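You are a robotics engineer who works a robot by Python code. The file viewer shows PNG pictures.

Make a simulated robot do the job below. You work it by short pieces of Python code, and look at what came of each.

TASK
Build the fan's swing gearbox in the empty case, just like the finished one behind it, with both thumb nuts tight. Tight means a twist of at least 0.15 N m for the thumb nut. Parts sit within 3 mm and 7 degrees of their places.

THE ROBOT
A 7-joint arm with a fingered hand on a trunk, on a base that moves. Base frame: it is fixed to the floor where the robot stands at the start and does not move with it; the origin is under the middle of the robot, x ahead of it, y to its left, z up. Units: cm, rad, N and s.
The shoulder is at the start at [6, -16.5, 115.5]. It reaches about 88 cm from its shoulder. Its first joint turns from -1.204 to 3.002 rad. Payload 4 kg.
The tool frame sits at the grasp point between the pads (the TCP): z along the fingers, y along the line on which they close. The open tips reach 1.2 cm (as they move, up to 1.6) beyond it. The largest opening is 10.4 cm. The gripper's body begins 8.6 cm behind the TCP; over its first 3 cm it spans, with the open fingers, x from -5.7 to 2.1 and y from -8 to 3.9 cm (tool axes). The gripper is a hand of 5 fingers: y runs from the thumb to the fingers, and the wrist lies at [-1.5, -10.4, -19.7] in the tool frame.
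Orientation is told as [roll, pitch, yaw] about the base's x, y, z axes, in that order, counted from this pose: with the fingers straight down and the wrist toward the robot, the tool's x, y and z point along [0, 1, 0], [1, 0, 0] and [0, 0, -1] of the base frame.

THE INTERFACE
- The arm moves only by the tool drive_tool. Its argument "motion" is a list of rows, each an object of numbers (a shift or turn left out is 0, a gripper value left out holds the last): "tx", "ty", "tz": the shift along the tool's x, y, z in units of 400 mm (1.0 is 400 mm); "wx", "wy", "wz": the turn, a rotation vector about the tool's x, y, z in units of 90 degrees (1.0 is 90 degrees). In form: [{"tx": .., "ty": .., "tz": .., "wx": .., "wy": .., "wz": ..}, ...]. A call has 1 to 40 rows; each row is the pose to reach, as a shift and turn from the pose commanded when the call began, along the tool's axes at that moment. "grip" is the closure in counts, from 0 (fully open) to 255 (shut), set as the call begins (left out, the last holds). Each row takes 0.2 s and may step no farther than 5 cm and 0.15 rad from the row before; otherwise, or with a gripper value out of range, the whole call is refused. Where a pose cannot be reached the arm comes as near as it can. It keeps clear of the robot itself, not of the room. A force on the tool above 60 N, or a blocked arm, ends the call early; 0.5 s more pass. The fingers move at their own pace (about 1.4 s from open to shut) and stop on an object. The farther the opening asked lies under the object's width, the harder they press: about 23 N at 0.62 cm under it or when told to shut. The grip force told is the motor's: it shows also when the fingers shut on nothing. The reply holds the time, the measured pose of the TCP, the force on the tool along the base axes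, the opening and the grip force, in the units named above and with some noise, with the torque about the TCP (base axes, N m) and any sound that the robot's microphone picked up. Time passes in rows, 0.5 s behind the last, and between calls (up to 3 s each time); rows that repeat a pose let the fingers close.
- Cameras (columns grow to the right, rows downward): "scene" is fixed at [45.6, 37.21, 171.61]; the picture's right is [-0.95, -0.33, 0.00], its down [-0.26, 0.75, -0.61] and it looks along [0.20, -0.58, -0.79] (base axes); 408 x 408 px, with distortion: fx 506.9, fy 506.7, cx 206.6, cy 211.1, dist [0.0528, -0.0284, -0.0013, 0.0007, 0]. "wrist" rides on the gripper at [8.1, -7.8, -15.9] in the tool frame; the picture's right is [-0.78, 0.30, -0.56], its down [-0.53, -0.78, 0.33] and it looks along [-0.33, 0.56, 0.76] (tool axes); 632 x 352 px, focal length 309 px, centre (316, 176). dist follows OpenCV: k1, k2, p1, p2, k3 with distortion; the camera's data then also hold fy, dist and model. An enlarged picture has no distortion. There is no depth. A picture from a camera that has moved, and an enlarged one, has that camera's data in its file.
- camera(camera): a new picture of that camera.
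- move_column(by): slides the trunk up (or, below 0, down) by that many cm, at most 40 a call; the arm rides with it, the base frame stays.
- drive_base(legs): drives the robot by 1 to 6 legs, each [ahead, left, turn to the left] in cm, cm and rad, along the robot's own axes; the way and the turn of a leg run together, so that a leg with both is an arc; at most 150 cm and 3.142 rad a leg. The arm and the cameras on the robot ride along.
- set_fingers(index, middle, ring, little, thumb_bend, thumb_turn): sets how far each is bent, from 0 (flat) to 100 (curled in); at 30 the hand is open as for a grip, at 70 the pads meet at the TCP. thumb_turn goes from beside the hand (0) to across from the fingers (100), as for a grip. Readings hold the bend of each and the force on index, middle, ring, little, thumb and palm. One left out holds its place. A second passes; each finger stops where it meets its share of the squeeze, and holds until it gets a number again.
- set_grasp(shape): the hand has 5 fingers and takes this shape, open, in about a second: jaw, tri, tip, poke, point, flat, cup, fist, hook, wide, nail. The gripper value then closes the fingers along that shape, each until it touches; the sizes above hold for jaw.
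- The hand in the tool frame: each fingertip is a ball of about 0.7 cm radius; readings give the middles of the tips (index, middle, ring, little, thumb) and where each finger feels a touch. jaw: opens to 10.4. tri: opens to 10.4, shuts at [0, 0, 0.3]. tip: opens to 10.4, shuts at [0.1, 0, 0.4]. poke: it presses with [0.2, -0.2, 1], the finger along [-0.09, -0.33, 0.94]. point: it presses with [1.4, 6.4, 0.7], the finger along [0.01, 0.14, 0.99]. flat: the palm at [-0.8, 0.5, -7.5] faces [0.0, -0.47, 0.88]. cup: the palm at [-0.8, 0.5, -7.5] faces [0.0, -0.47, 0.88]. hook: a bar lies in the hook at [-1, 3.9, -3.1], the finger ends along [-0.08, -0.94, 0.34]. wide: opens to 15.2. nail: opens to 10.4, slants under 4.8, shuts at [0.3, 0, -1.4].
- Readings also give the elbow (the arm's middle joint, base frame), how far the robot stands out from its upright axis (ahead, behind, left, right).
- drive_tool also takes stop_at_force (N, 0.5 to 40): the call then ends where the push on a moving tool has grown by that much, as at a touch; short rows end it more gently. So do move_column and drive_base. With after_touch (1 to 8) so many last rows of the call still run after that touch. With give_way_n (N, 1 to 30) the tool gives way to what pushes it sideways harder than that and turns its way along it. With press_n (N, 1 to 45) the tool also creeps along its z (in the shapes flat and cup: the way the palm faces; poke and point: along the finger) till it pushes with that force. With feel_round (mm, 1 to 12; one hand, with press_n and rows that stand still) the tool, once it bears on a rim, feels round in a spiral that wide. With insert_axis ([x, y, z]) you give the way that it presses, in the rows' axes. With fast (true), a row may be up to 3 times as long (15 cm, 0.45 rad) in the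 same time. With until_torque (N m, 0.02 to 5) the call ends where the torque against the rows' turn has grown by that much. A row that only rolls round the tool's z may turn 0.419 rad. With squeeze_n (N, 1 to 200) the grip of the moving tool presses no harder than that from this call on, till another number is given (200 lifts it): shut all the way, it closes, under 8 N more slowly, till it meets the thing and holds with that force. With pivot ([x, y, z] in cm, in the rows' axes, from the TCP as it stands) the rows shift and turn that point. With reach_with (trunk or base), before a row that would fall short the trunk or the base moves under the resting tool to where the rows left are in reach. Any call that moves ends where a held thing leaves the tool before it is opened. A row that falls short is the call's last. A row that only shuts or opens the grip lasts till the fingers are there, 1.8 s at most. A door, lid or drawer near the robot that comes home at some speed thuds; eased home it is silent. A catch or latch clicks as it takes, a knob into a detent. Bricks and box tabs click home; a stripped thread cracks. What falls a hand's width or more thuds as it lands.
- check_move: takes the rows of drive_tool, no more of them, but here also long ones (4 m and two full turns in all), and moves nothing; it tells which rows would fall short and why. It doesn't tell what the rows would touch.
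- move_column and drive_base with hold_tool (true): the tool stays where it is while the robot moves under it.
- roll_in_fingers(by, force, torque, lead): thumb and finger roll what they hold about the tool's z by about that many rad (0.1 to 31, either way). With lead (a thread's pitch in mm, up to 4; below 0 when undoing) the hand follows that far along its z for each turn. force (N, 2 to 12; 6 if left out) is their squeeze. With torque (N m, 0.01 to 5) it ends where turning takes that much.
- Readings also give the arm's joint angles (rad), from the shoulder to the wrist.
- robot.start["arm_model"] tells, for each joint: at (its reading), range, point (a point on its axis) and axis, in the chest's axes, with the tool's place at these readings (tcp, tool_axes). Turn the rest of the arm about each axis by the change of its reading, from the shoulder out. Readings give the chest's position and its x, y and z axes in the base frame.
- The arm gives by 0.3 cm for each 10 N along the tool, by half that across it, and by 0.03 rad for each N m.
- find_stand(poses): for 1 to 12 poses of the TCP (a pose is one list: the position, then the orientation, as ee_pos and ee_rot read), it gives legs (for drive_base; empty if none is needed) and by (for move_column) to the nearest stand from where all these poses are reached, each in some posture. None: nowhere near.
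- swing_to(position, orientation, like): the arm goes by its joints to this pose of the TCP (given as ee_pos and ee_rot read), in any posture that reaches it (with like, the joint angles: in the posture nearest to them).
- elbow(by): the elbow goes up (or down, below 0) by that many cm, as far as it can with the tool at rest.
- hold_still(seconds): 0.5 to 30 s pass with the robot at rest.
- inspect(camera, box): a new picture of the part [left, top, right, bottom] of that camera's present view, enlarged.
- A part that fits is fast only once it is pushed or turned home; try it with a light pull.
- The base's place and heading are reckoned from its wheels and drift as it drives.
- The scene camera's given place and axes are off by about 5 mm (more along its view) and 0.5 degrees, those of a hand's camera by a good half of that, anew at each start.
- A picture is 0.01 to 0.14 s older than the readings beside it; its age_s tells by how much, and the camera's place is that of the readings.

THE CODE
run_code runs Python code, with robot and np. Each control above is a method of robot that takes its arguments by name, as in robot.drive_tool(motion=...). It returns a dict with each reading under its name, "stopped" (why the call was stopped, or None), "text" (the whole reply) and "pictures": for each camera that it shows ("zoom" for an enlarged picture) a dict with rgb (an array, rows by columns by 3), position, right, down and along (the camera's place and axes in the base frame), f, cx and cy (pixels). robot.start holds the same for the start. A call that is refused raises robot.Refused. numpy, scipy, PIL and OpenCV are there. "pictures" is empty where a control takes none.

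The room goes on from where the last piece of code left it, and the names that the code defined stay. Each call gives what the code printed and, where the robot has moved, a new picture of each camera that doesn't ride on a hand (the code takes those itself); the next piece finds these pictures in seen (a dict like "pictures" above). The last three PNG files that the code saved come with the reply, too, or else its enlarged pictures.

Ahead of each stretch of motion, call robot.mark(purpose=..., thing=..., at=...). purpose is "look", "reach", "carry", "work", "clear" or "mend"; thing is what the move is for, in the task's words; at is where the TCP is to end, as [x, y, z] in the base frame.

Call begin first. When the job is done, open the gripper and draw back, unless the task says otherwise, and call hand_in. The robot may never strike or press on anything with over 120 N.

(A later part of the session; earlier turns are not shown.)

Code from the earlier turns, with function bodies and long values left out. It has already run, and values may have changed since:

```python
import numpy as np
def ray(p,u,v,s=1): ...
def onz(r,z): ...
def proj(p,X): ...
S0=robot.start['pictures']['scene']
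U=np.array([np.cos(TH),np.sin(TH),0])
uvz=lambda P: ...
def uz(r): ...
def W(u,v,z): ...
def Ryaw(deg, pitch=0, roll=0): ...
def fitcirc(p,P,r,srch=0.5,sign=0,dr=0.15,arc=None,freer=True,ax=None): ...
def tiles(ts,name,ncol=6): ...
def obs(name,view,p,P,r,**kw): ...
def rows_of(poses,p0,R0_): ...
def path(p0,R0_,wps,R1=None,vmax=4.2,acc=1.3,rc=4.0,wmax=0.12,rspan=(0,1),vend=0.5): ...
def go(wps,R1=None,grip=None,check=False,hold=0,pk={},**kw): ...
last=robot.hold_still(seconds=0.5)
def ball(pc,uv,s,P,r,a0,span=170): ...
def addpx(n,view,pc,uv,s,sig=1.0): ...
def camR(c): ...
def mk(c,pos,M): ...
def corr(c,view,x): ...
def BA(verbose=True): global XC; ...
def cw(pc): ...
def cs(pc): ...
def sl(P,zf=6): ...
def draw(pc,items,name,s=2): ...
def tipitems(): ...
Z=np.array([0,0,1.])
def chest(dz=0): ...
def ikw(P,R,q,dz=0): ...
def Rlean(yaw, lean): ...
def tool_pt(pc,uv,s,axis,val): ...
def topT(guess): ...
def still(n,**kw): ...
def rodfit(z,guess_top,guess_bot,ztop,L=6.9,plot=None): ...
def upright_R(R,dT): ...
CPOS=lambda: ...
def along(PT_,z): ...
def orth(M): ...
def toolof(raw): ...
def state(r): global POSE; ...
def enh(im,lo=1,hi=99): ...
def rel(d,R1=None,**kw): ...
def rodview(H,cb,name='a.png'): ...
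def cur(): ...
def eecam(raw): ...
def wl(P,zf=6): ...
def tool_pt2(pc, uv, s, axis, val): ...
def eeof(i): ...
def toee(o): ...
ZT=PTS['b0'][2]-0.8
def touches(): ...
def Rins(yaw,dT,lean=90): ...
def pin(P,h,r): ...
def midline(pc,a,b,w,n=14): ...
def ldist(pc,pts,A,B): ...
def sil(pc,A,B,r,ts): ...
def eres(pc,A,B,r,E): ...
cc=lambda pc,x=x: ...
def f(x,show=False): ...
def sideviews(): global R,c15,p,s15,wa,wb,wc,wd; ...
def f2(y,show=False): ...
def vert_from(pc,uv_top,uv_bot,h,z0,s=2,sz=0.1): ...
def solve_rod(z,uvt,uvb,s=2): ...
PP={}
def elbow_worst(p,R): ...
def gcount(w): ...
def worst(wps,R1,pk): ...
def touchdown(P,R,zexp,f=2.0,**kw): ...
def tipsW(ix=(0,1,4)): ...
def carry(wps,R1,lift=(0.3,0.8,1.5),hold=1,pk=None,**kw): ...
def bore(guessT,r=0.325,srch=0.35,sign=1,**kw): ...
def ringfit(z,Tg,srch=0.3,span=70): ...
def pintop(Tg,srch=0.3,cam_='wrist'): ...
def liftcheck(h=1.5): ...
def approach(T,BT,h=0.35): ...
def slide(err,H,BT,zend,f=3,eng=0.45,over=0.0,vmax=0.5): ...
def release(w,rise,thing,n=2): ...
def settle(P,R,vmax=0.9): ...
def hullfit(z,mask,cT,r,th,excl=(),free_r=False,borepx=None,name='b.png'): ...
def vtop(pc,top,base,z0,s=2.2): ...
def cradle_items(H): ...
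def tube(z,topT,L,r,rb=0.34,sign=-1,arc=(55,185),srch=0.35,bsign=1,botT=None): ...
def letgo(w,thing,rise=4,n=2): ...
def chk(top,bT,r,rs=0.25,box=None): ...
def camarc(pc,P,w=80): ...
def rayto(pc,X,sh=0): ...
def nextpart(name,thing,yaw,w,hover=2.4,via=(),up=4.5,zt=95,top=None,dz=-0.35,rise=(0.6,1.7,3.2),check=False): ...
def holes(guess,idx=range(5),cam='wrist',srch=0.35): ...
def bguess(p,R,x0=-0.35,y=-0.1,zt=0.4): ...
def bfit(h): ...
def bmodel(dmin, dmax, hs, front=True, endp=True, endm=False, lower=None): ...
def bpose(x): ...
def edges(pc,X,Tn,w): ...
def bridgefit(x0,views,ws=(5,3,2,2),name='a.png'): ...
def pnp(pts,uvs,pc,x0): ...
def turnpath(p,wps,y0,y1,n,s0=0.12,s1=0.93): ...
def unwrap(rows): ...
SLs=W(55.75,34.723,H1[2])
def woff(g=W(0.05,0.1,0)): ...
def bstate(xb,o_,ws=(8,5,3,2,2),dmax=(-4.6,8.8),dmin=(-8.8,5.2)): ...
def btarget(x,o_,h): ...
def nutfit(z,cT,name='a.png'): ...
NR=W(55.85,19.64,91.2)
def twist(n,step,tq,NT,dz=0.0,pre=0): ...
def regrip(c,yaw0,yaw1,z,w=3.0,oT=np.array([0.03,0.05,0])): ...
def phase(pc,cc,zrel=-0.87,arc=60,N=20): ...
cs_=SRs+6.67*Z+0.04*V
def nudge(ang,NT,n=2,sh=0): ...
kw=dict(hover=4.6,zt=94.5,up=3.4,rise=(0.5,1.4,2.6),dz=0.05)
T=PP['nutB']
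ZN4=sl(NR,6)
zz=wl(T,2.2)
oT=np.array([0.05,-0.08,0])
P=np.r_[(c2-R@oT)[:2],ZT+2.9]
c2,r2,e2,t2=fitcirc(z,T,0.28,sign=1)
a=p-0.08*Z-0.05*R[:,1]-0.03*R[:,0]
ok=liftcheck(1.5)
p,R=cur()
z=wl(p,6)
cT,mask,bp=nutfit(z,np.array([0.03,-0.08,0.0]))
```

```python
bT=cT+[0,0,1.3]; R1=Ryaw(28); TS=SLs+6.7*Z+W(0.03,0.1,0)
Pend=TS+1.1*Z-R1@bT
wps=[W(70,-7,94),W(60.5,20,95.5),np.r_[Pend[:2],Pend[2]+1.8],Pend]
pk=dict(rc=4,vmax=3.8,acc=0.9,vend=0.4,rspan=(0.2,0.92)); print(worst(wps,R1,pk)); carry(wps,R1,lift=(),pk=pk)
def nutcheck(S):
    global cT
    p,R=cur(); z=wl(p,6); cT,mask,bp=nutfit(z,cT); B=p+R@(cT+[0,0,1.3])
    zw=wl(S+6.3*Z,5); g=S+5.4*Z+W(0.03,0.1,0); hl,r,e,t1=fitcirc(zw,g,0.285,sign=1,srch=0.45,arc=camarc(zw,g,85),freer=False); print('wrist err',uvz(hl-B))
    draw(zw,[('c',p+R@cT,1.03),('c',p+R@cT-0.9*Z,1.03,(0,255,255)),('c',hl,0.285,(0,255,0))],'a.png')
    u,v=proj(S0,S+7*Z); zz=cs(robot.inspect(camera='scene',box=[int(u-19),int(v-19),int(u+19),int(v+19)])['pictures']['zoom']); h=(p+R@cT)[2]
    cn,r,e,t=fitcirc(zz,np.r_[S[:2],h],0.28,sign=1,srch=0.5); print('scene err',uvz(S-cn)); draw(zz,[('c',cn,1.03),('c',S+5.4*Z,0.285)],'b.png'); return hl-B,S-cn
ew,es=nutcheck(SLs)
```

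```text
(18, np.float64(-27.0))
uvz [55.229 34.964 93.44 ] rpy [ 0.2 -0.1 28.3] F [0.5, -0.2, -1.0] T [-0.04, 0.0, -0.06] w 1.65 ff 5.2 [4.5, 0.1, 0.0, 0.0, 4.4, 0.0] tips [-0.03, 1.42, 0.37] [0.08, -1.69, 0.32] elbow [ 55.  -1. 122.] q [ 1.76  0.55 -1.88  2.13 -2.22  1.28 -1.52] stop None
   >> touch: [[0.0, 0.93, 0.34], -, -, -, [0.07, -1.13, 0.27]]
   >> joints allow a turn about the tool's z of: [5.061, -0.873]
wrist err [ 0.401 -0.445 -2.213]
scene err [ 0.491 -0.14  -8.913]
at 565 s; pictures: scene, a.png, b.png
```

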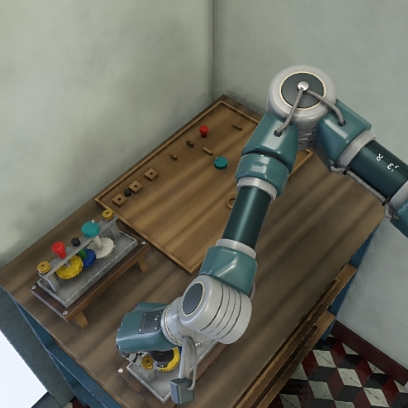

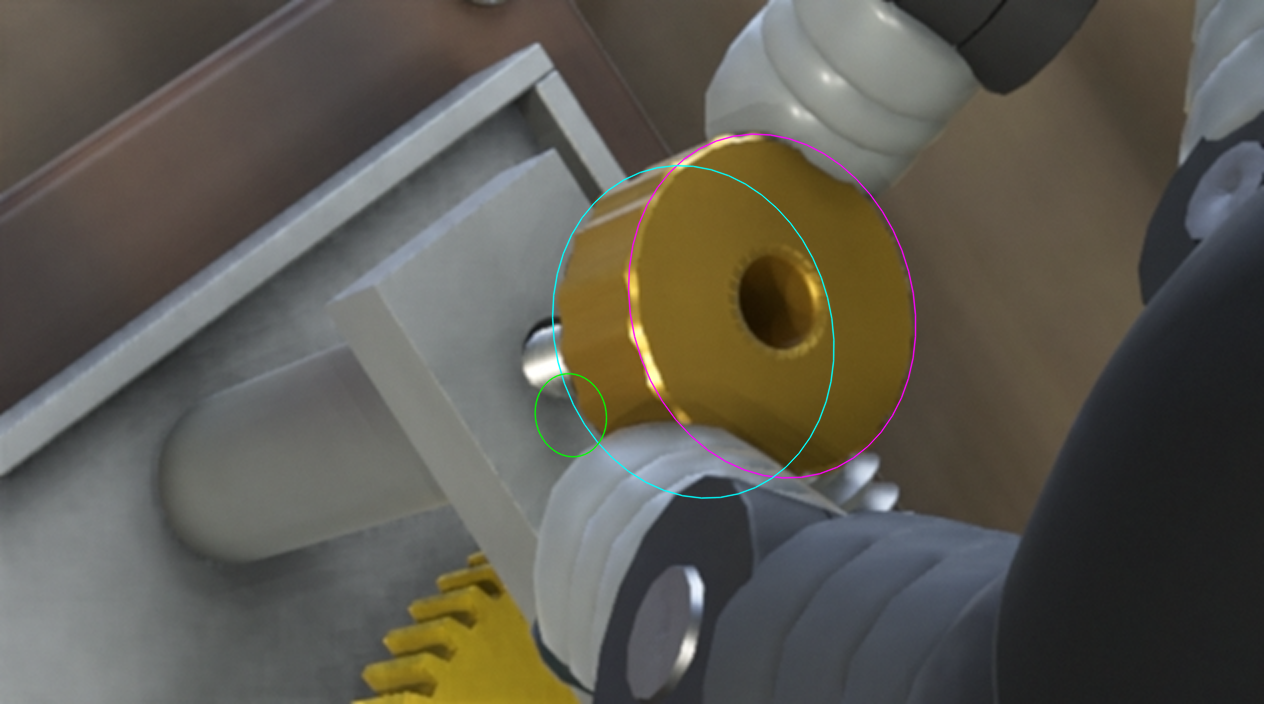

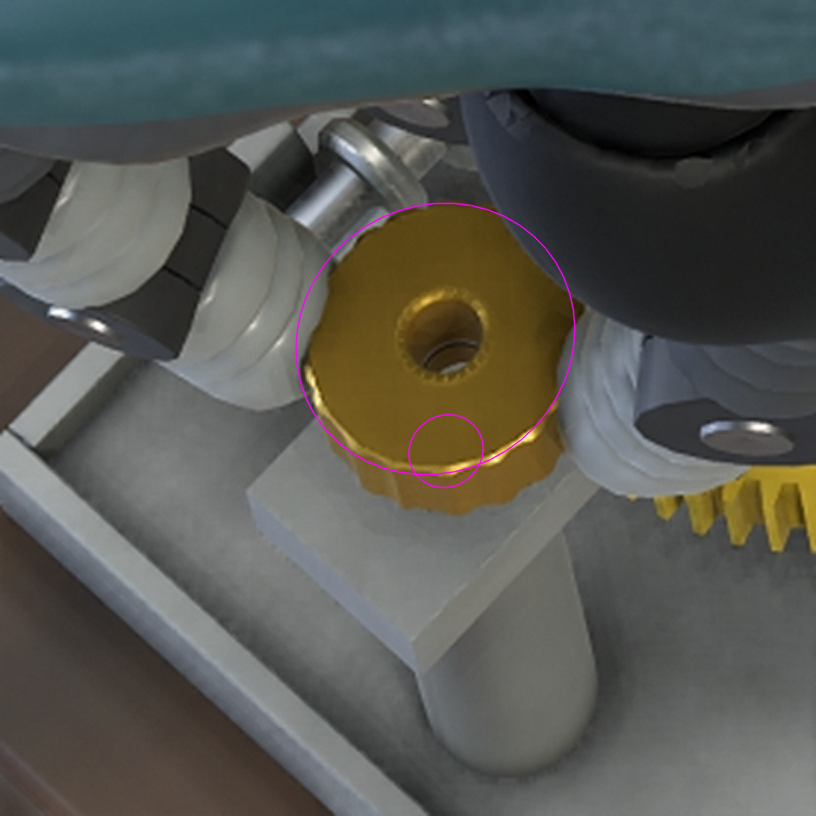

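```python
p,R=cur(); B=p+R@(cT+[0,0,1.3]); zw=wl(SLs+6.3*Z,5); st=onz(ray(zw,558,361,2),SLs[2]+5.38); corn=onz(ray(zw,376,286,2),SLs[2]+5.38); print(uvz(st-B),uvz(corn-st))
u,v=proj(S0,SLs+7*Z); zz=cs(robot.inspect(camera='scene',box=[int(u-19),int(v-19),int(u+19),int(v+19)])['pictures']['zoom']); print(uvz(SLs-onz(ray(zz,443,335,2),(p+R@cT)[2])))
e=((st-B)+(SLs-onz(ray(zz,443,335,2),(p+R@cT)[2])))/2*[1,1,0]; a=p+e; a[2]=p[2]-(B[2]-(SLs[2]+6.7+0.3))
go([p+e*0.9-0.2*Z,a],R,pk=dict(vmax=0.5,acc=0.3,vend=0.2,rc=0.4),hold=1)
p,R=cur(); B=p+R@(cT+[0,0,1.3]); zw=wl(SLs+6.3*Z,5); g=B*[1,1,0]+(SLs[2]+5.38)*Z; draw(zw,[('c',p+R@cT,1.03),('c',g,0.25,(0,255,0)),('p',g+corn-st)],'a.png')
zz=cs(robot.inspect(camera='scene',box=[int(u-19),int(v-19),int(u+19),int(v+19)])['pictures']['zoom']); draw(zz,[('c',np.r_[SLs[:2],(p+R@cT)[2]],1.03),('c',np.r_[SLs[:2],(p+R@cT)[2]],0.33)],'b.png')
```

```text
[ 0.558 -0.101 -2.233] [-0.865  1.193  0.   ]
[ 0.525 -0.092 -8.913]
uvz [56.067 34.746 92.96 ] rpy [ 0.2 -0.1 28.3] F [0.3, -0.6, -0.9] T [0.03, -0.02, -0.03] w 1.65 ff 4.9 [4.5, 0.1, 0.0, 0.1, 4.5, 0.0] tips [-0.03, 1.42, 0.37] [0.08, -1.69, 0.32] elbow [ 55.  -1. 121.] q [ 1.74  0.56 -1.89  2.11 -2.24  1.26 -1.52] stop None
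   >> touch: [[-0.01, 0.97, 0.39], -, -, -, [0.06, -1.07, 0.29]]
   >> joints allow a turn about the tool's z of: [5.061, -0.873]
at 566 s; pictures: scene, a.png, b.png
```

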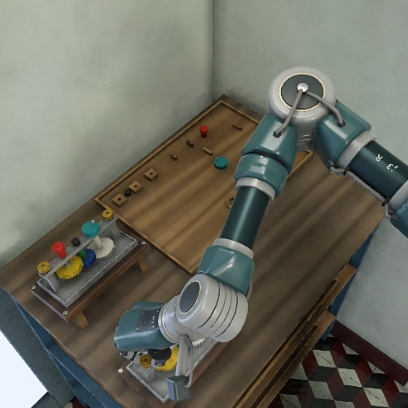

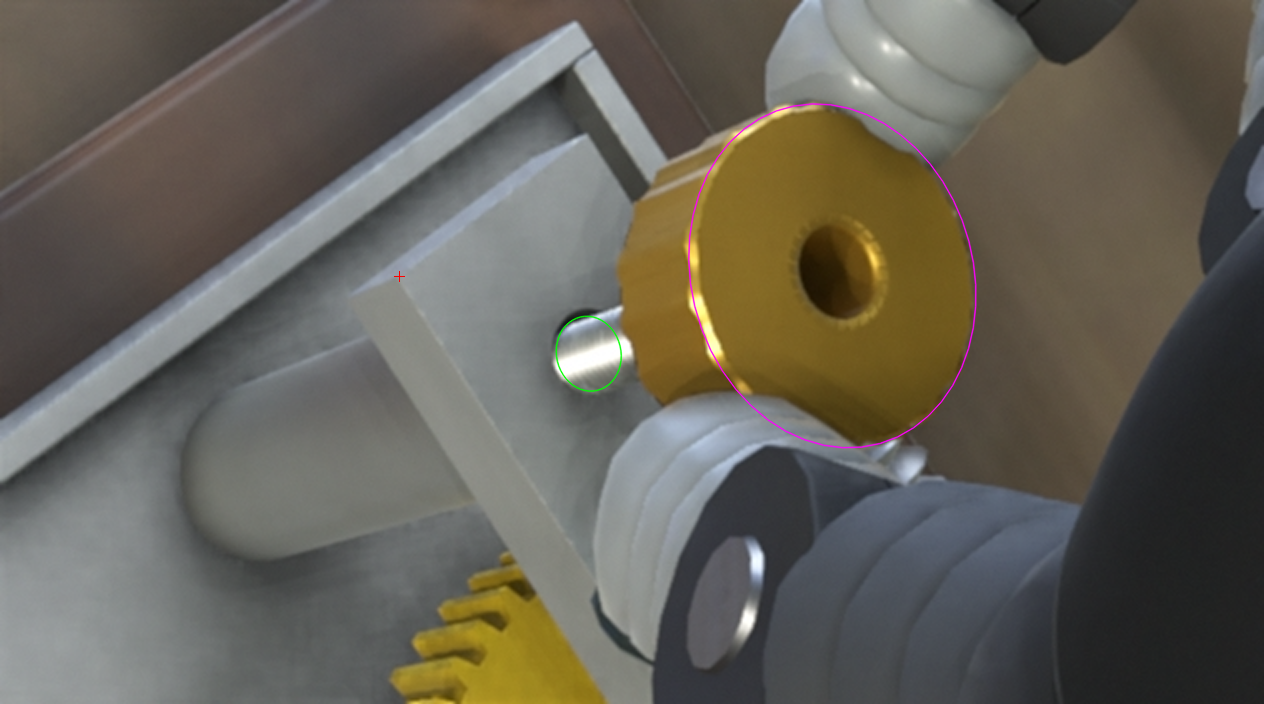

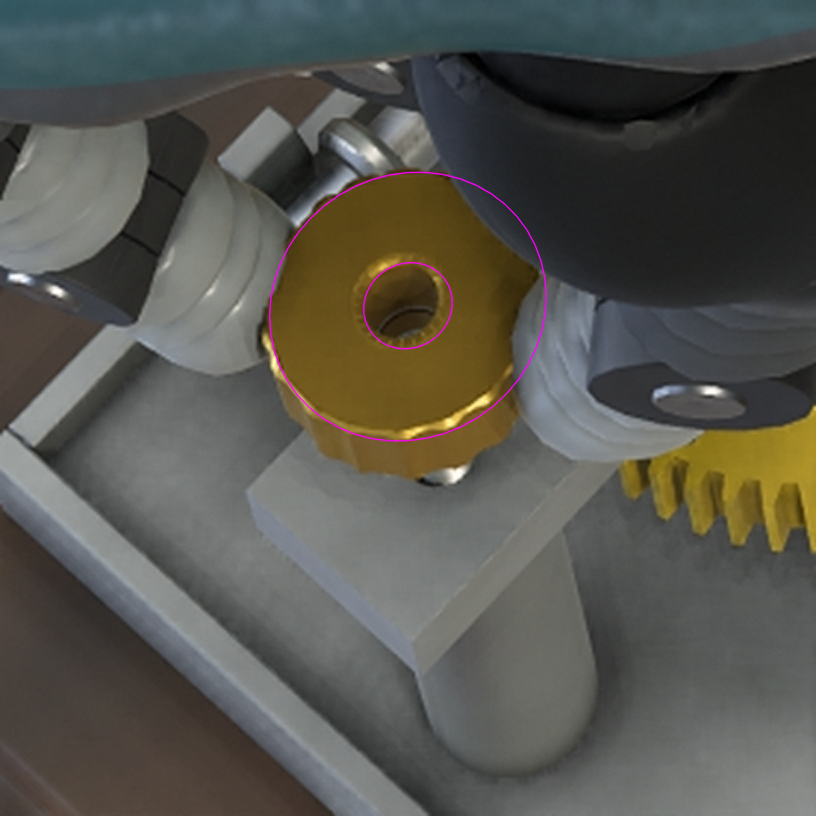

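```python
p,R=cur(); a=p-0.03*U; bT=cT+[0,0,1.3]
ps=[(a-k*Z,R) for k in (0.12,0.3,0.5,0.7,0.9,1.1,1.3,1.45,1.6,1.75)]
state(robot.drive_tool(motion=rows_of(ps,p,R),stop_at_force=2))
p,R=cur(); print('nut bottom over floor',(p+R@bT)[2]-SLs[2])
zw=wl(p-0.5*Z,5); draw(zw,[('c',p+R@cT,1.03),('c',p+R@cT-0.9*Z,1.03,(0,255,255))],'a.png')
zz=cs(robot.inspect(camera='scene',box=[int(u-19),int(v-19),int(u+19),int(v+19)])['pictures']['zoom']); h=(p+R@cT)[2]; draw(zz,[('c',np.r_[SLs[:2],h],1.03)],'b.png')
```

```text
uvz [56.004 34.851 92.22 ] rpy [ 0.2 -0.1 28.3] F [-0.7, 0.1, -0.1] T [0.01, -0.01, -0.02] w 1.67 ff 4.7 [4.3, 0.0, 0.0, 0.0, 5.2, 0.0] tips [-0.03, 1.42, 0.37] [0.08, -1.69, 0.32] elbow [ 56.  -1. 121.] q [ 1.73  0.55 -1.9   2.1  -2.26  1.25 -1.52] stop stopped in row 7: the force on the tool changed by as much as was asked; the commanded pose now lies on the row's line, as far along as the tool got
   >> touch: [[0.02, 0.88, 0.43], -, -, -, [0.11, -1.2, 0.3]]
   >> joints allow a turn about the tool's z of: [5.061, -0.873]
   >> stopped in row 7: the force on the tool changed by as much as was asked; the commanded pose now lies on the row's line, as far along as the tool got
nut bottom over floor 6.39344397372588
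at 568 s; pictures: scene, a.png, b.png
```

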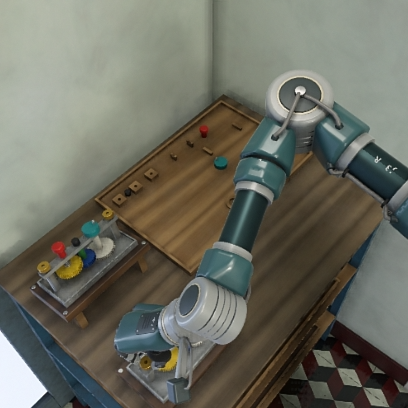

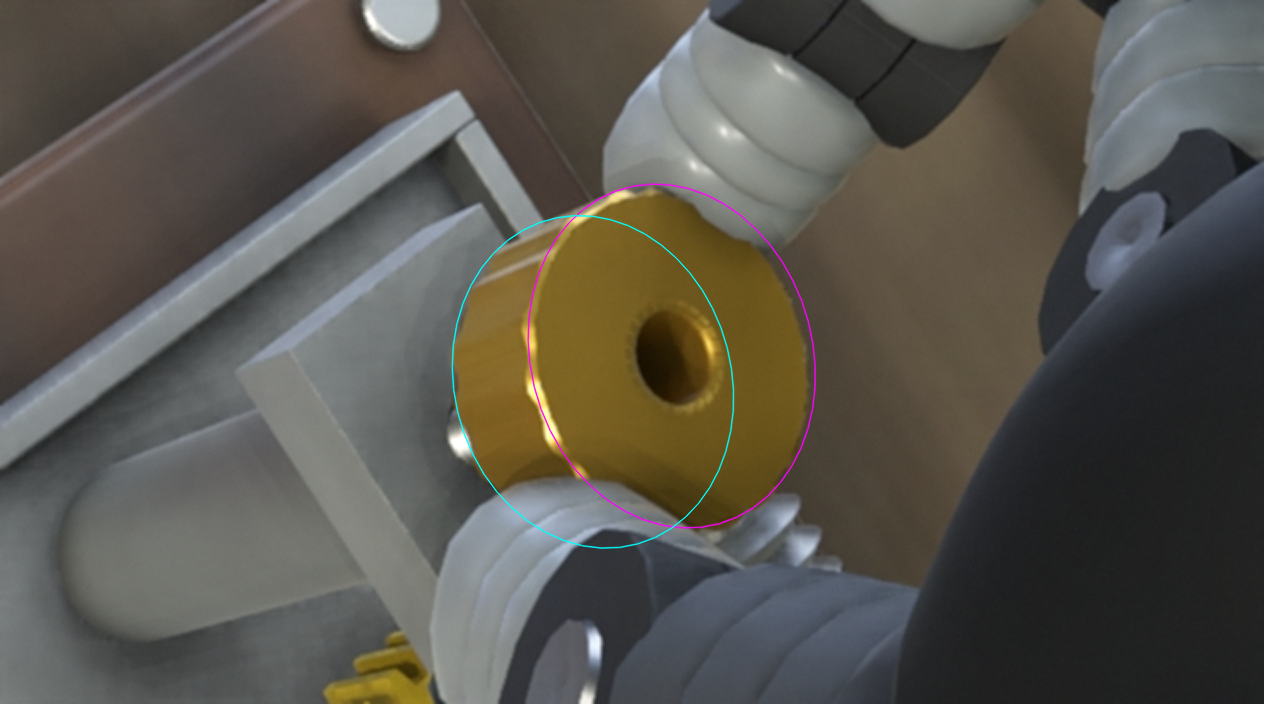

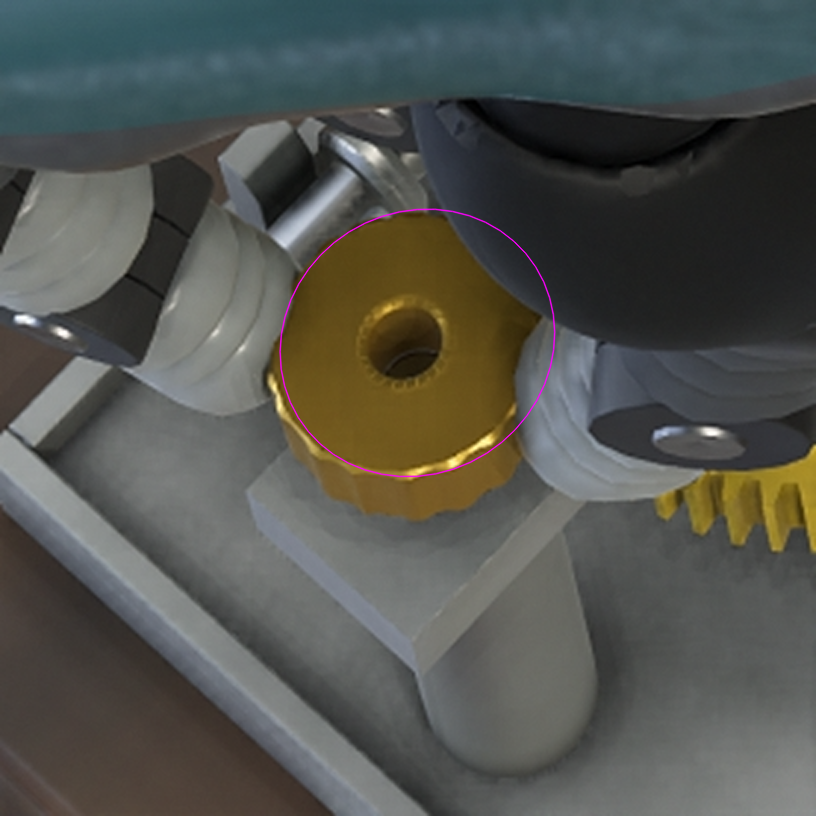

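```python
p,R=cur(); e=(SLs-onz(ray(zz,403,342,2),h))*[1,1,0]; print(uvz(e)); a=p+e
ps=[(a-k*Z,R) for k in (0.0,0.12,0.28,0.45,0.6,0.75,0.9,1.0)]
state(robot.drive_tool(motion=rows_of(ps,p,R),stop_at_force=2.5))
p,R=cur(); print('nut bottom over floor',(p+R@bT)[2]-SLs[2])
zw=wl(p-0.5*Z,5); draw(zw,[('c',p+R@cT,1.03),('c',p+R@cT-0.9*Z,1.03,(0,255,255))],'a.png')
zz=cs(robot.inspect(camera='scene',box=[int(u-19),int(v-19),int(u+19),int(v+19)])['pictures']['zoom']); h=(p+R@cT)[2]; draw(zz,[('c',np.r_[SLs[:2],h],1.03)],'b.png')
```

```text
[-0.075 -0.076 -0.   ]
uvz [55.882 34.888 91.48 ] rpy [ 0.2 -0.1 28.3] F [-0.4, -0.1, 1.1] T [0.03, -0.02, 0.01] w 1.67 ff 5.2 [5.4, 0.0, 0.0, 0.0, 4.9, 0.1] tips [-0.03, 1.42, 0.37] [0.08, -1.69, 0.32] elbow [ 56.  -1. 120.] q [ 1.71  0.55 -1.91  2.1  -2.28  1.25 -1.51] stop stopped in row 8: the force on the tool changed by as much as was asked; the commanded pose now lies on the row's line, as far along as the tool got
   >> touch: [[-0.07, 0.88, 0.37], -, -, -, [0.07, -1.11, 0.29]]
   >> joints allow a turn about the tool's z of: [5.061, -0.873]
   >> stopped in row 8: the force on the tool changed by as much as was asked; the commanded pose now lies on the row's line, as far along as the tool got
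nut bottom over floor 5.653443973725885
at 570 s; pictures: scene, a.png, b.png
```

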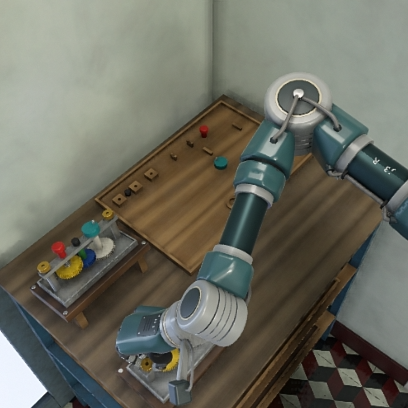

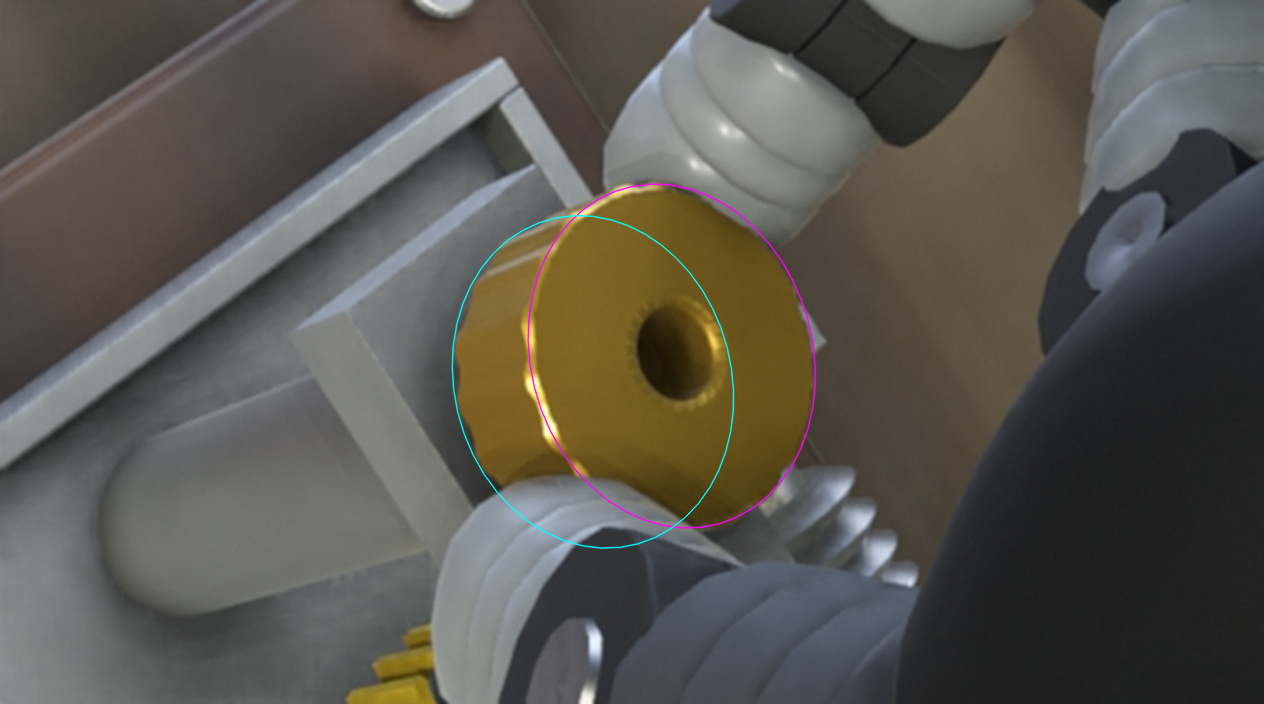

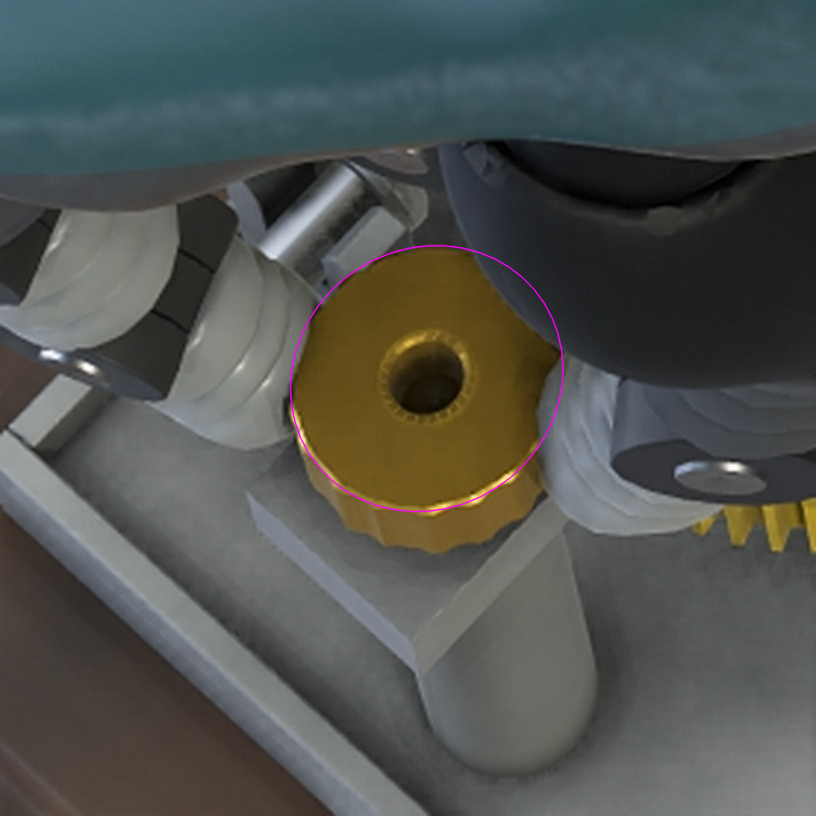

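```python
p,R=cur(); robot.mark(purpose='work',thing='thumb nut',at=list(p-0.3*Z)); h0=h
r=robot.roll_in_fingers(by=31,lead=0.8,force=8,torque=0.05); state(r); print(r['text'])
p,R=cur(); zw=wl(p-0.5*Z,5); draw(zw,[('c',p+R@cT,1.03),('c',p+R@cT-0.9*Z,1.03,(0,255,255))],'a.png')
zz=cs(robot.inspect(camera='scene',box=[int(u-19),int(v-19),int(u+19),int(v+19)])['pictures']['zoom']); draw(zz,[('c',np.r_[SLs[:2],h0],1.03),('c',SLs+6.62*Z,1.03,(0,255,0))],'b.png')
```

```text
uvz [55.861 34.913 91.21 ] rpy [ 0.2 -0.1 28.3] F [0.1, -0.3, 0.1] T [0.0, -0.02, 0.01] w 2.57 ff 0.1 [0.0, 0.1, 0.0, 0.0, 0.0, 0.0] tips [-0.02, 1.75, 0.39] [0.05, -2.11, 0.31] elbow [ 56.  -1. 120.] q [ 1.71  0.55 -1.91  2.1  -2.28  1.25 -1.51] stop the twist at the wrist rose to the torque asked for
   >> fingers rolled: 18.658
   >> strokes: 24
   >> stopped: the twist at the wrist rose to the torque asked for
t: 617.9
ee_pos: [64.77, 12.01, 91.21]
ee_rot: [0.003, -0.001, 0.119]
force: [0.1, -0.3, 0.1]
torque: [0.0, -0.02, 0.01]
gripper_width: 2.57
finger_force: 0.1
shape: tip
bend: [60.0, 95.0, 96.0, 98.0, 59.0, 100.0]
finger forces: [0.0, 0.1, 0.0, 0.0, 0.0, 0.0]
fingertips: [[-0.02, 1.75, 0.39], [-0.82, -0.31, -5.05], [-2.43, -0.54, -5.82], [-3.6, -0.73, -6.34], [0.05, -2.11, 0.31]]
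joint angles: [1.709, 0.553, -1.909, 2.103, -2.283, 1.251, -1.506]
elbow: [51.37, -21.31, 120.23]
trunk travel left (down, up): [-66.3, 24.7]
robot x, y, heading: [15.39, 11.58, 0.006]
stands out: [53.8, 24.0, 24.0, 40.1]
chest position: [15.77, 11.12, 116.84]
chest axes: [[1.0, 0.0059, -0.0026], [-0.0059, 1.0, 0.0019], [0.0027, -0.0019, 1.0]]
fingers rolled: 18.658
strokes: 24
stopped: the twist at the wrist rose to the torque asked for
at 618 s; pictures: scene, a.png, b.png
```

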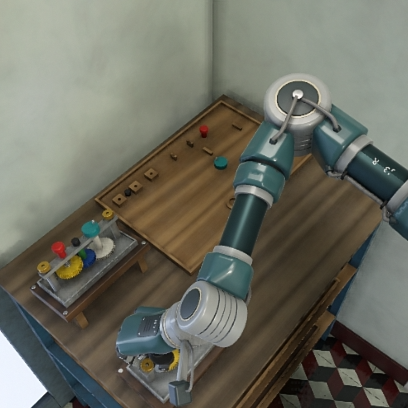

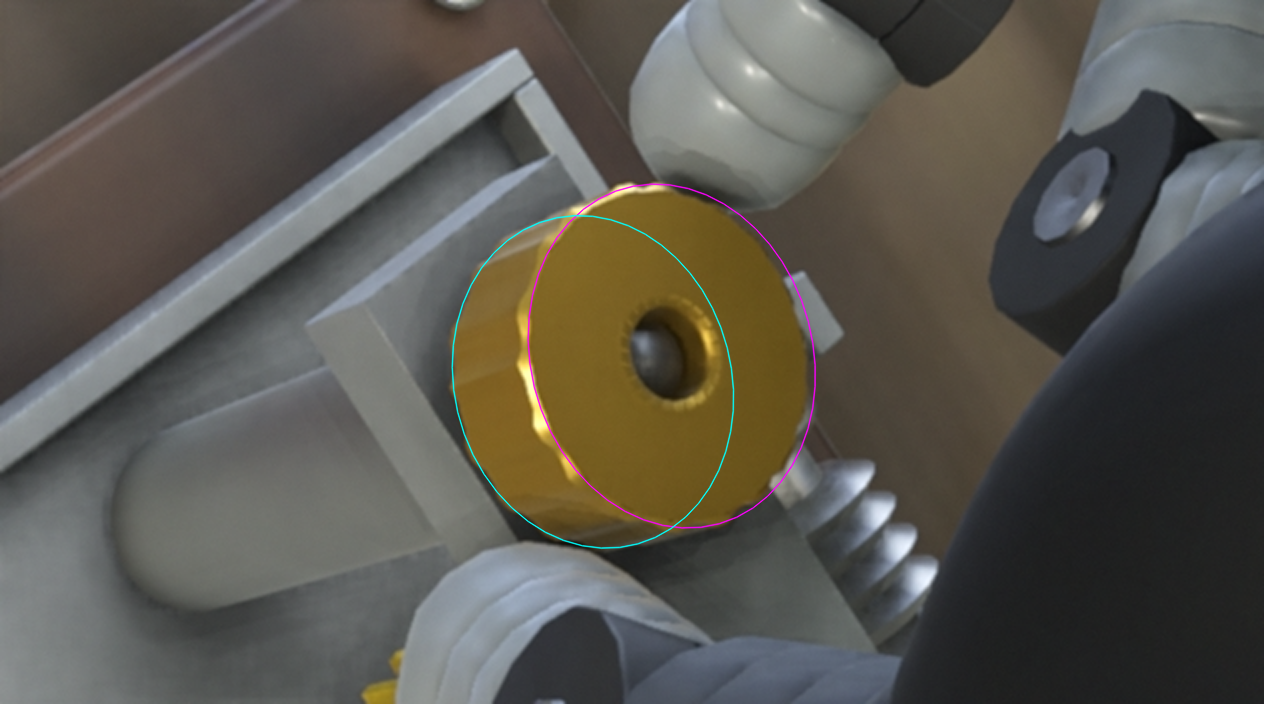

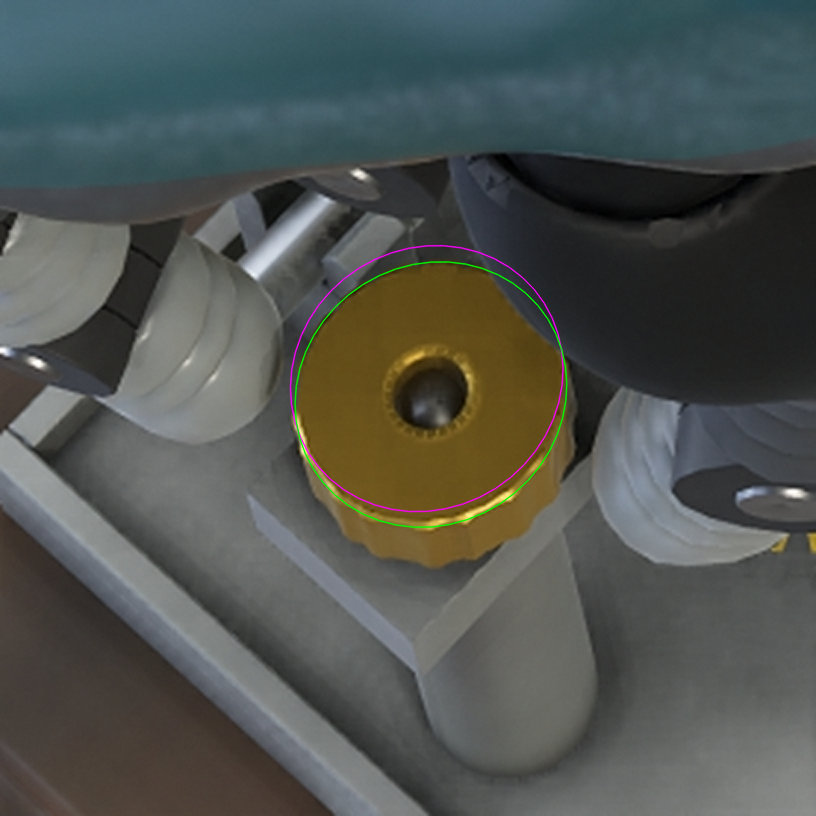

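```python
import inspect as _i
N=W(55.85,34.85,91.2)
pw=wl(N,6); c,r_,e_,t_=fitcirc(pw,N,0.28,sign=1); print(uvz(c),r_,e_)
p,R=cur(); print('tool',R.T@(c-p)); print(phase(pw,c,arc=45,N=18))
from PIL import Image
Image.fromarray(pw['rgb']).save('a.png')
ps_=sl(W(55.8,28,90),3); Image.fromarray(ps_['rgb']).save('b.png')
Image.fromarray(robot.camera(camera='scene')['pictures']['scene']['rgb']).resize((816,816),Image.LANCZOS).save('c.png')
```

```text
[55.758 34.922 91.2  ] 0.27626436354888023 0.004506494330811989
tool [ 0.057 -0.087  0.01 ]
(12.5, 18, np.float64(0.014))
at 618 s; pictures: a.png, b.png, c.png
```

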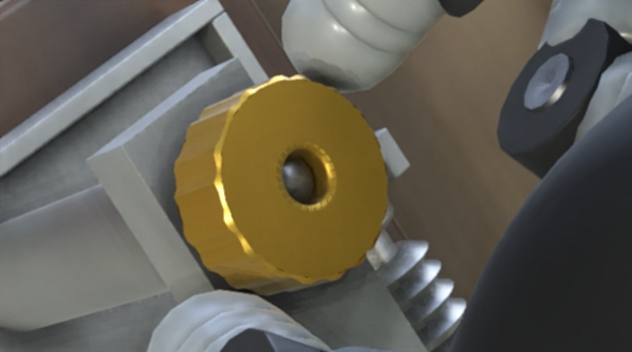

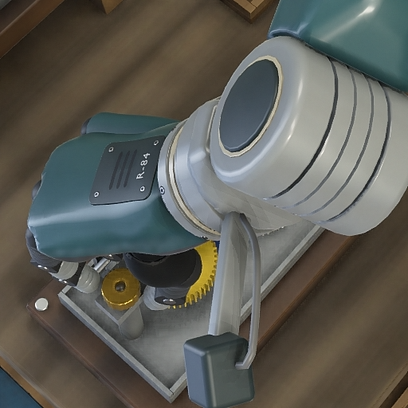

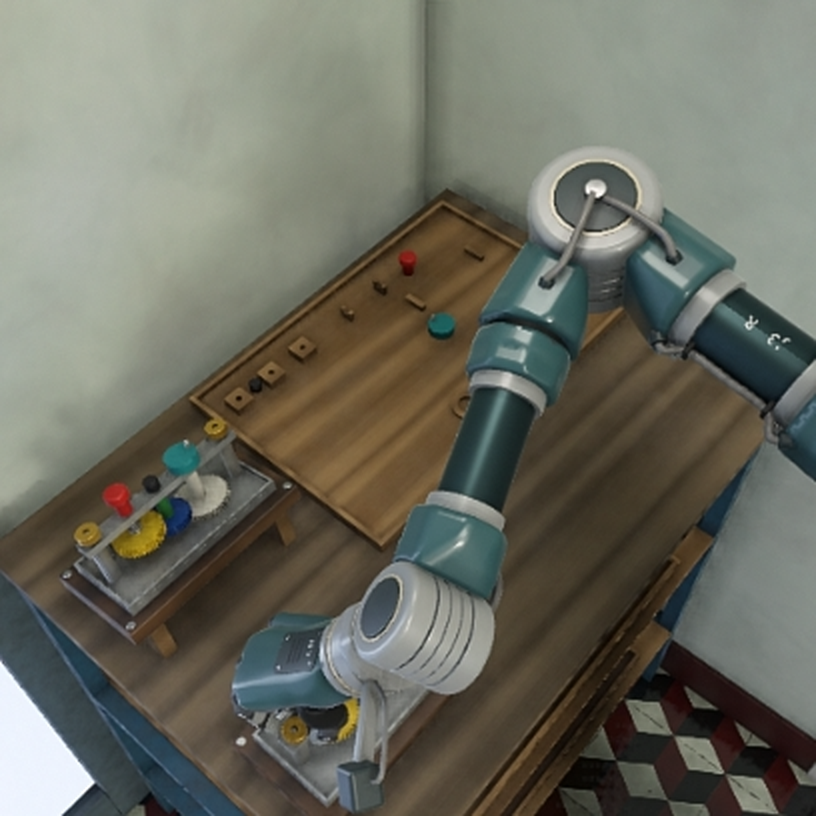

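```python
cN=c.copy(); ph0=phase(pw,c,arc=45,N=18)
p,R=cur(); R1=Ryaw(33,-2); oT=np.array([0.08,0.03,0])
tgt=np.r_[(cN-R1@oT)[:2],91.12]
robot.mark(purpose='reach',thing='thumb nut',at=list(tgt))
go([p+1.75*Z],R1,pk=dict(vmax=1.0,acc=0.5,vend=0.4,rc=0.5))
r=state(robot.set_grasp(shape='tri'))
p,R=cur()
ps=[(p,R1)]*2+[(p+(tgt-p)*f,R1) for f in (0.1,0.3,0.55,0.8,0.95,1,1)]
r=state(robot.drive_tool(motion=rows_of(ps,p,R),grip=gcount(3.3)))
print(r['text'])
pw=wl(cN,6); c,r_,e_,t_=fitcirc(pw,cN,0.28,sign=1); print(uvz(c),r_,e_)
p,R=cur(); print('tool',R.T@(c-p)); print(phase(pw,c,arc=45,N=18))
Image.fromarray(pw['rgb']).save('a.png'); Image.fromarray(wl(cN,3)['rgb']).save('b.png')
```

```text
uvz [55.887 34.847 92.93 ] rpy [ 0.  -1.6 32.8] F [0.3, -0.5, -0.4] T [-0.02, 0.01, 0.0] w 2.61 ff 0.1 [0.0, 0.0, 0.0, 0.0, 0.0, 0.0] tips [0.0, 1.92, 0.35] [0.09, -2.13, 0.32] elbow [ 55.  -2. 121.] q [ 1.74  0.58 -1.9   2.13 -2.28  1.21 -1.58] stop None
   >> joints allow a turn about the tool's z of: [5.236, -0.873]
uvz [55.922 34.84  93.07 ] rpy [ 0.1 -1.6 32.8] F [-0.3, 0.0, -0.2] T [0.0, 0.0, -0.01] w 9.32 ff 0.0 [0.0, 0.0, 0.0, 0.0, 0.0, 0.0] tips [0.74, 5.18, 0.49] [0.04, -5.69, 0.22] elbow [ 55.  -2. 121.] q [ 1.74  0.58 -1.9   2.13 -2.28  1.21 -1.58] stop None
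uvz [55.813 34.818 91.07 ] rpy [-0.3 -2.2 33.2] F [0.6, -1.1, 0.0] T [-0.02, -0.03, 0.01] w 3.2 ff 0.0 [0.0, 0.0, 0.0, 0.0, 0.0, 0.0] tips [0.87, 2.42, 0.39] [-0.01, -2.36, 0.29] elbow [ 55.  -2. 120.] q [ 1.7   0.58 -1.92  2.13 -2.35  1.2  -1.56] stop None
   >> joints allow a turn about the tool's z of: [5.061, -0.873]
t: 621.9
ee_pos: [64.69, 11.94, 91.07]
ee_rot: [-0.006, -0.038, 0.204]
force: [0.6, -1.1, 0.0]
torque: [-0.02, -0.03, 0.01]
gripper_width: 3.2
finger_force: 0.0
shape: tri
bend: [57.0, 57.0, 95.0, 96.0, 58.0, 100.0]
finger forces: [0.0, 0.0, 0.0, 0.0, 0.0, 0.0]
fingertips: [[0.87, 2.42, 0.39], [-0.86, 2.35, 0.38], [-2.5, -0.7, -5.5], [-3.64, -0.77, -6.18], [-0.01, -2.36, 0.29]]
joint angles: [1.702, 0.576, -1.925, 2.129, -2.353, 1.204, -1.557]
elbow: [51.0, -21.94, 119.73]
joints allow a turn about the tool's z of: [5.061, -0.873]
trunk travel left (down, up): [-66.3, 24.7]
robot x, y, heading: [15.39, 11.59, 0.006]
stands out: [55.4, 24.0, 24.0, 40.9]
chest position: [15.77, 11.11, 116.84]
chest axes: [[1.0, 0.006, -0.0026], [-0.006, 1.0, 0.002], [0.0027, -0.002, 1.0]]
[55.844 34.807 91.2  ] 0.27942376500183164 0.0039772257519911924
tool [-0.027  0.025 -0.129]
(12.4, 18, np.float64(0.017))
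at 622 s; pictures: scene, a.png, b.png
```

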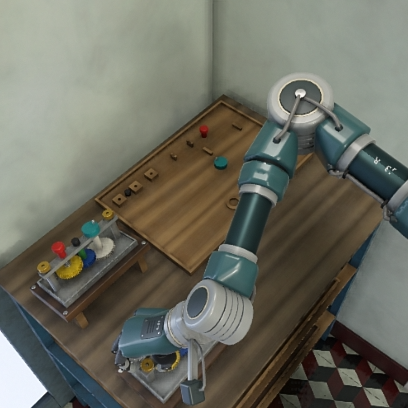

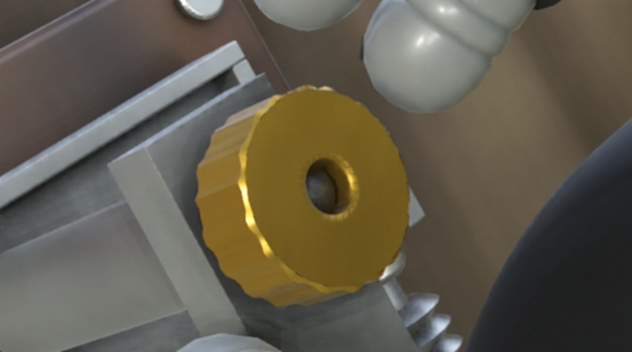

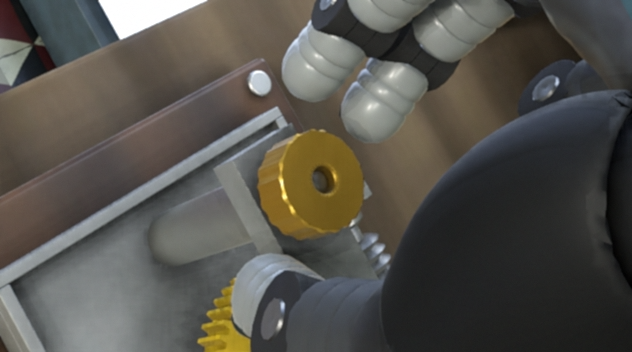

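```python
cN=c.copy()
p,R=cur(); robot.mark(purpose='work',thing='thumb nut',at=list(p))
p1=p+R@np.array([-0.07,0,0])
r=state(robot.drive_tool(motion=rows_of([(p1,R)]*8,p,R),grip=255,squeeze_n=200)); print(r['text'])
pw=wl(cN,6); c,r_,e_,t_=fitcirc(pw,cN,0.28,sign=1); print(uvz(c),r_,e_)
p,R=cur(); NT=R.T@(c-p); print('tool',NT); print(phase(pw,c,arc=45,N=18))
Image.fromarray(pw['rgb']).save('a.png')
```

```text
uvz [56.795 34.399 91.23 ] rpy [-0.8 -2.6 32.7] F [15.0, -16.7, 5.3] T [-0.05, 0.07, 0.07] w 0.04 ff 22.9 [7.0, 0.0, 0.1, 0.1, 0.0, 0.0] tips [0.87, 0.53, 0.36] [-0.2, -0.06, -0.01] elbow [ 55.  -2. 120.] q [ 1.71  0.58 -1.92  2.12 -2.35  1.21 -1.56] stop None
   >> mean force: [1.34, -9.7, 4.1]
   >> touch: [[0.9, 0.34, 0.3], -, -, -, -]
   >> joints allow a turn about the tool's z of: [5.061, -0.873]
t: 624.6
ee_pos: [65.45, 11.19, 91.23]
ee_rot: [-0.014, -0.046, 0.195]
force: [15.0, -16.7, 5.3]
mean force: [1.34, -9.7, 4.1]
torque: [-0.05, 0.07, 0.07]
gripper_width: 0.04
finger_force: 22.9
shape: tri
bend: [71.0, 74.0, 100.0, 100.0, 70.0, 100.0]
finger forces: [7.0, 0.0, 0.1, 0.1, 0.0, 0.0]
fingertips: [[0.87, 0.53, 0.36], [-0.99, -0.26, -0.15], [-2.55, -0.48, -6.61], [-3.59, -0.57, -7.0], [-0.2, -0.06, -0.01]]
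touch: [[0.9, 0.34, 0.3], -, -, -, -]
joint angles: [1.709, 0.579, -1.925, 2.121, -2.351, 1.213, -1.564]
elbow: [50.91, -21.95, 119.94]
joints allow a turn about the tool's z of: [5.061, -0.873]
trunk travel left (down, up): [-66.3, 24.7]
robot x, y, heading: [15.42, 11.57, 0.006]
stands out: [54.5, 24.0, 24.0, 41.4]
chest position: [15.99, 10.69, 116.65]
chest axes: [[1.0, 0.0053, -0.0048], [-0.0053, 1.0, 0.0052], [0.0048, -0.0052, 1.0]]
[55.832 34.874 91.2  ] 0.2767322738009381 0.004355905172785224
tool [ 0.919 -0.555 -0.008]
(1.2, 18, np.float64(0.017))
at 625 s; pictures: scene, a.png
```

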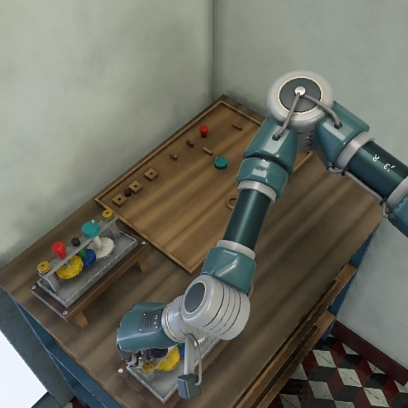

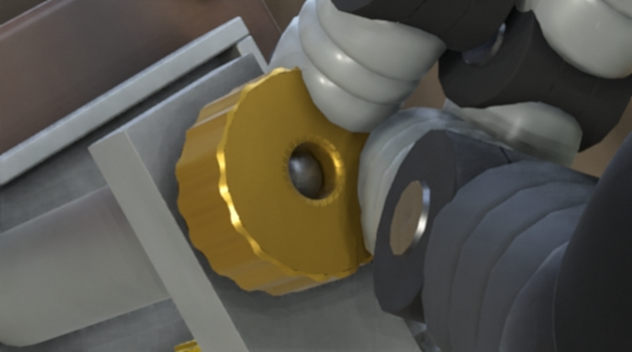

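```python
p,R=cur(); pw=wl(cN,4)
its=[('p',p+R@np.array(t)) for t in last['fingertips']]+[('c',c,1.03),('c',c-0.87*Z,1.03)]
draw(pw,its,'a.png')
Image.fromarray(sl(cN,6)['rgb']).resize((816,816),Image.LANCZOS).save('b.png')
```

```text
at 625 s; pictures: a.png, b.png
```

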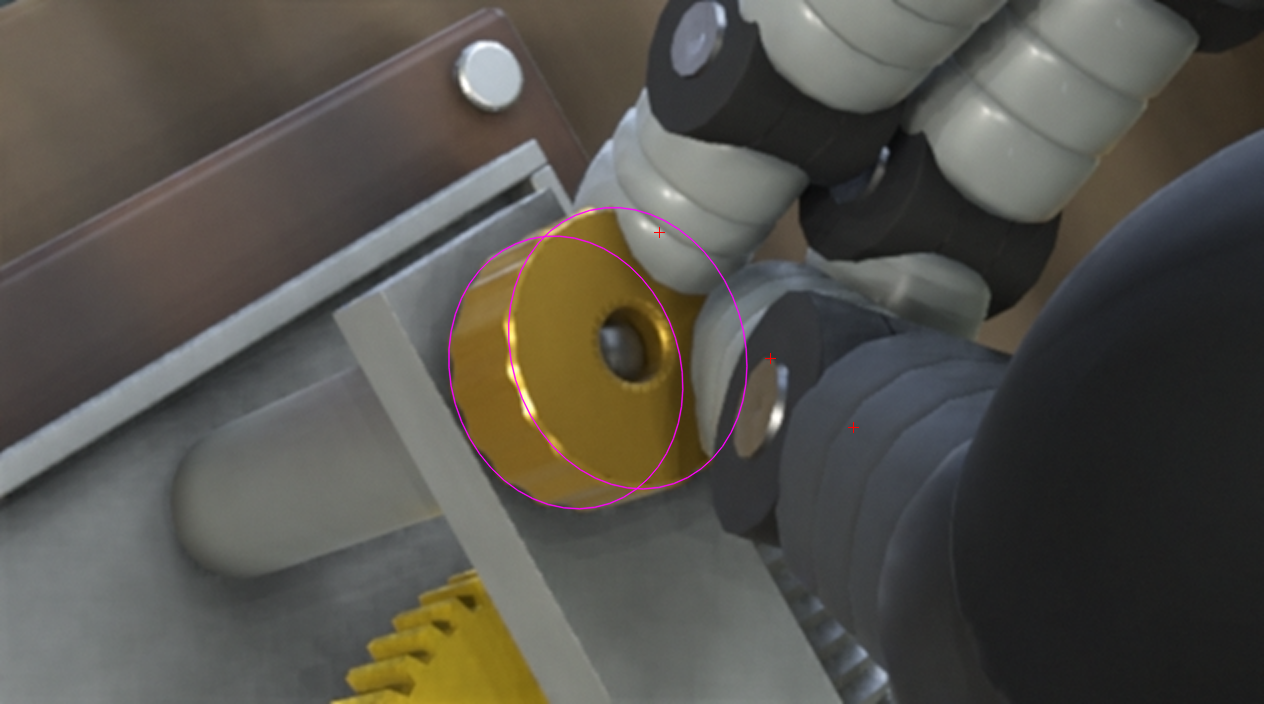

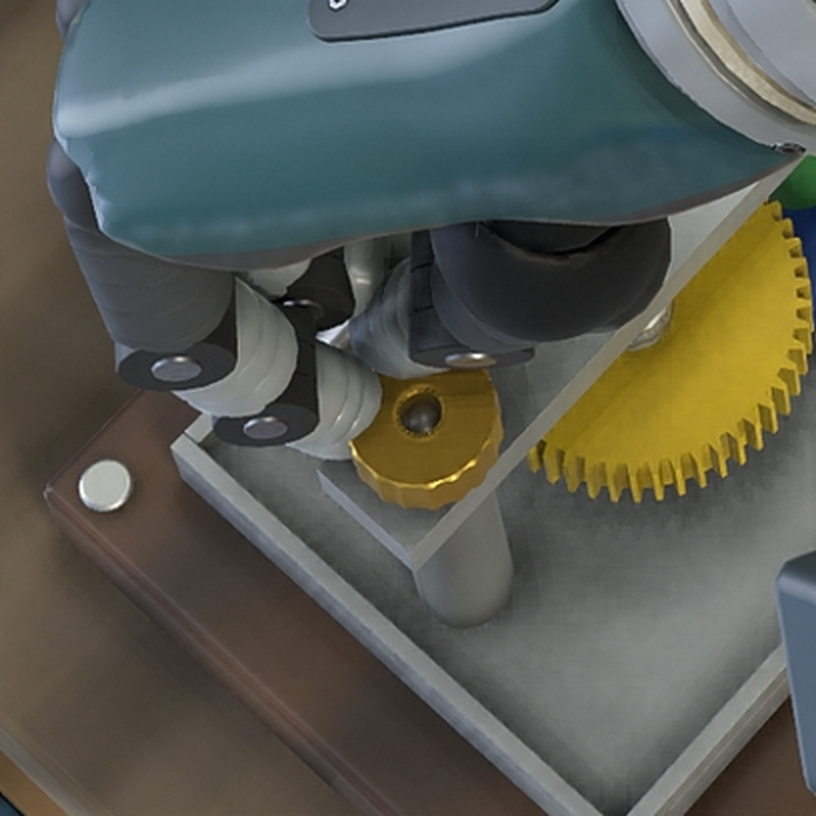

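```python
import linecache
ks=[k for k in linecache.cache if k.startswith('<')]
print(len(ks),ks[-3:])
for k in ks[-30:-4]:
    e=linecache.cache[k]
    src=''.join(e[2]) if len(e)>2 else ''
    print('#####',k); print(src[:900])
```

```text
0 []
at 625 s; pictures: none, as the robot has not moved
```

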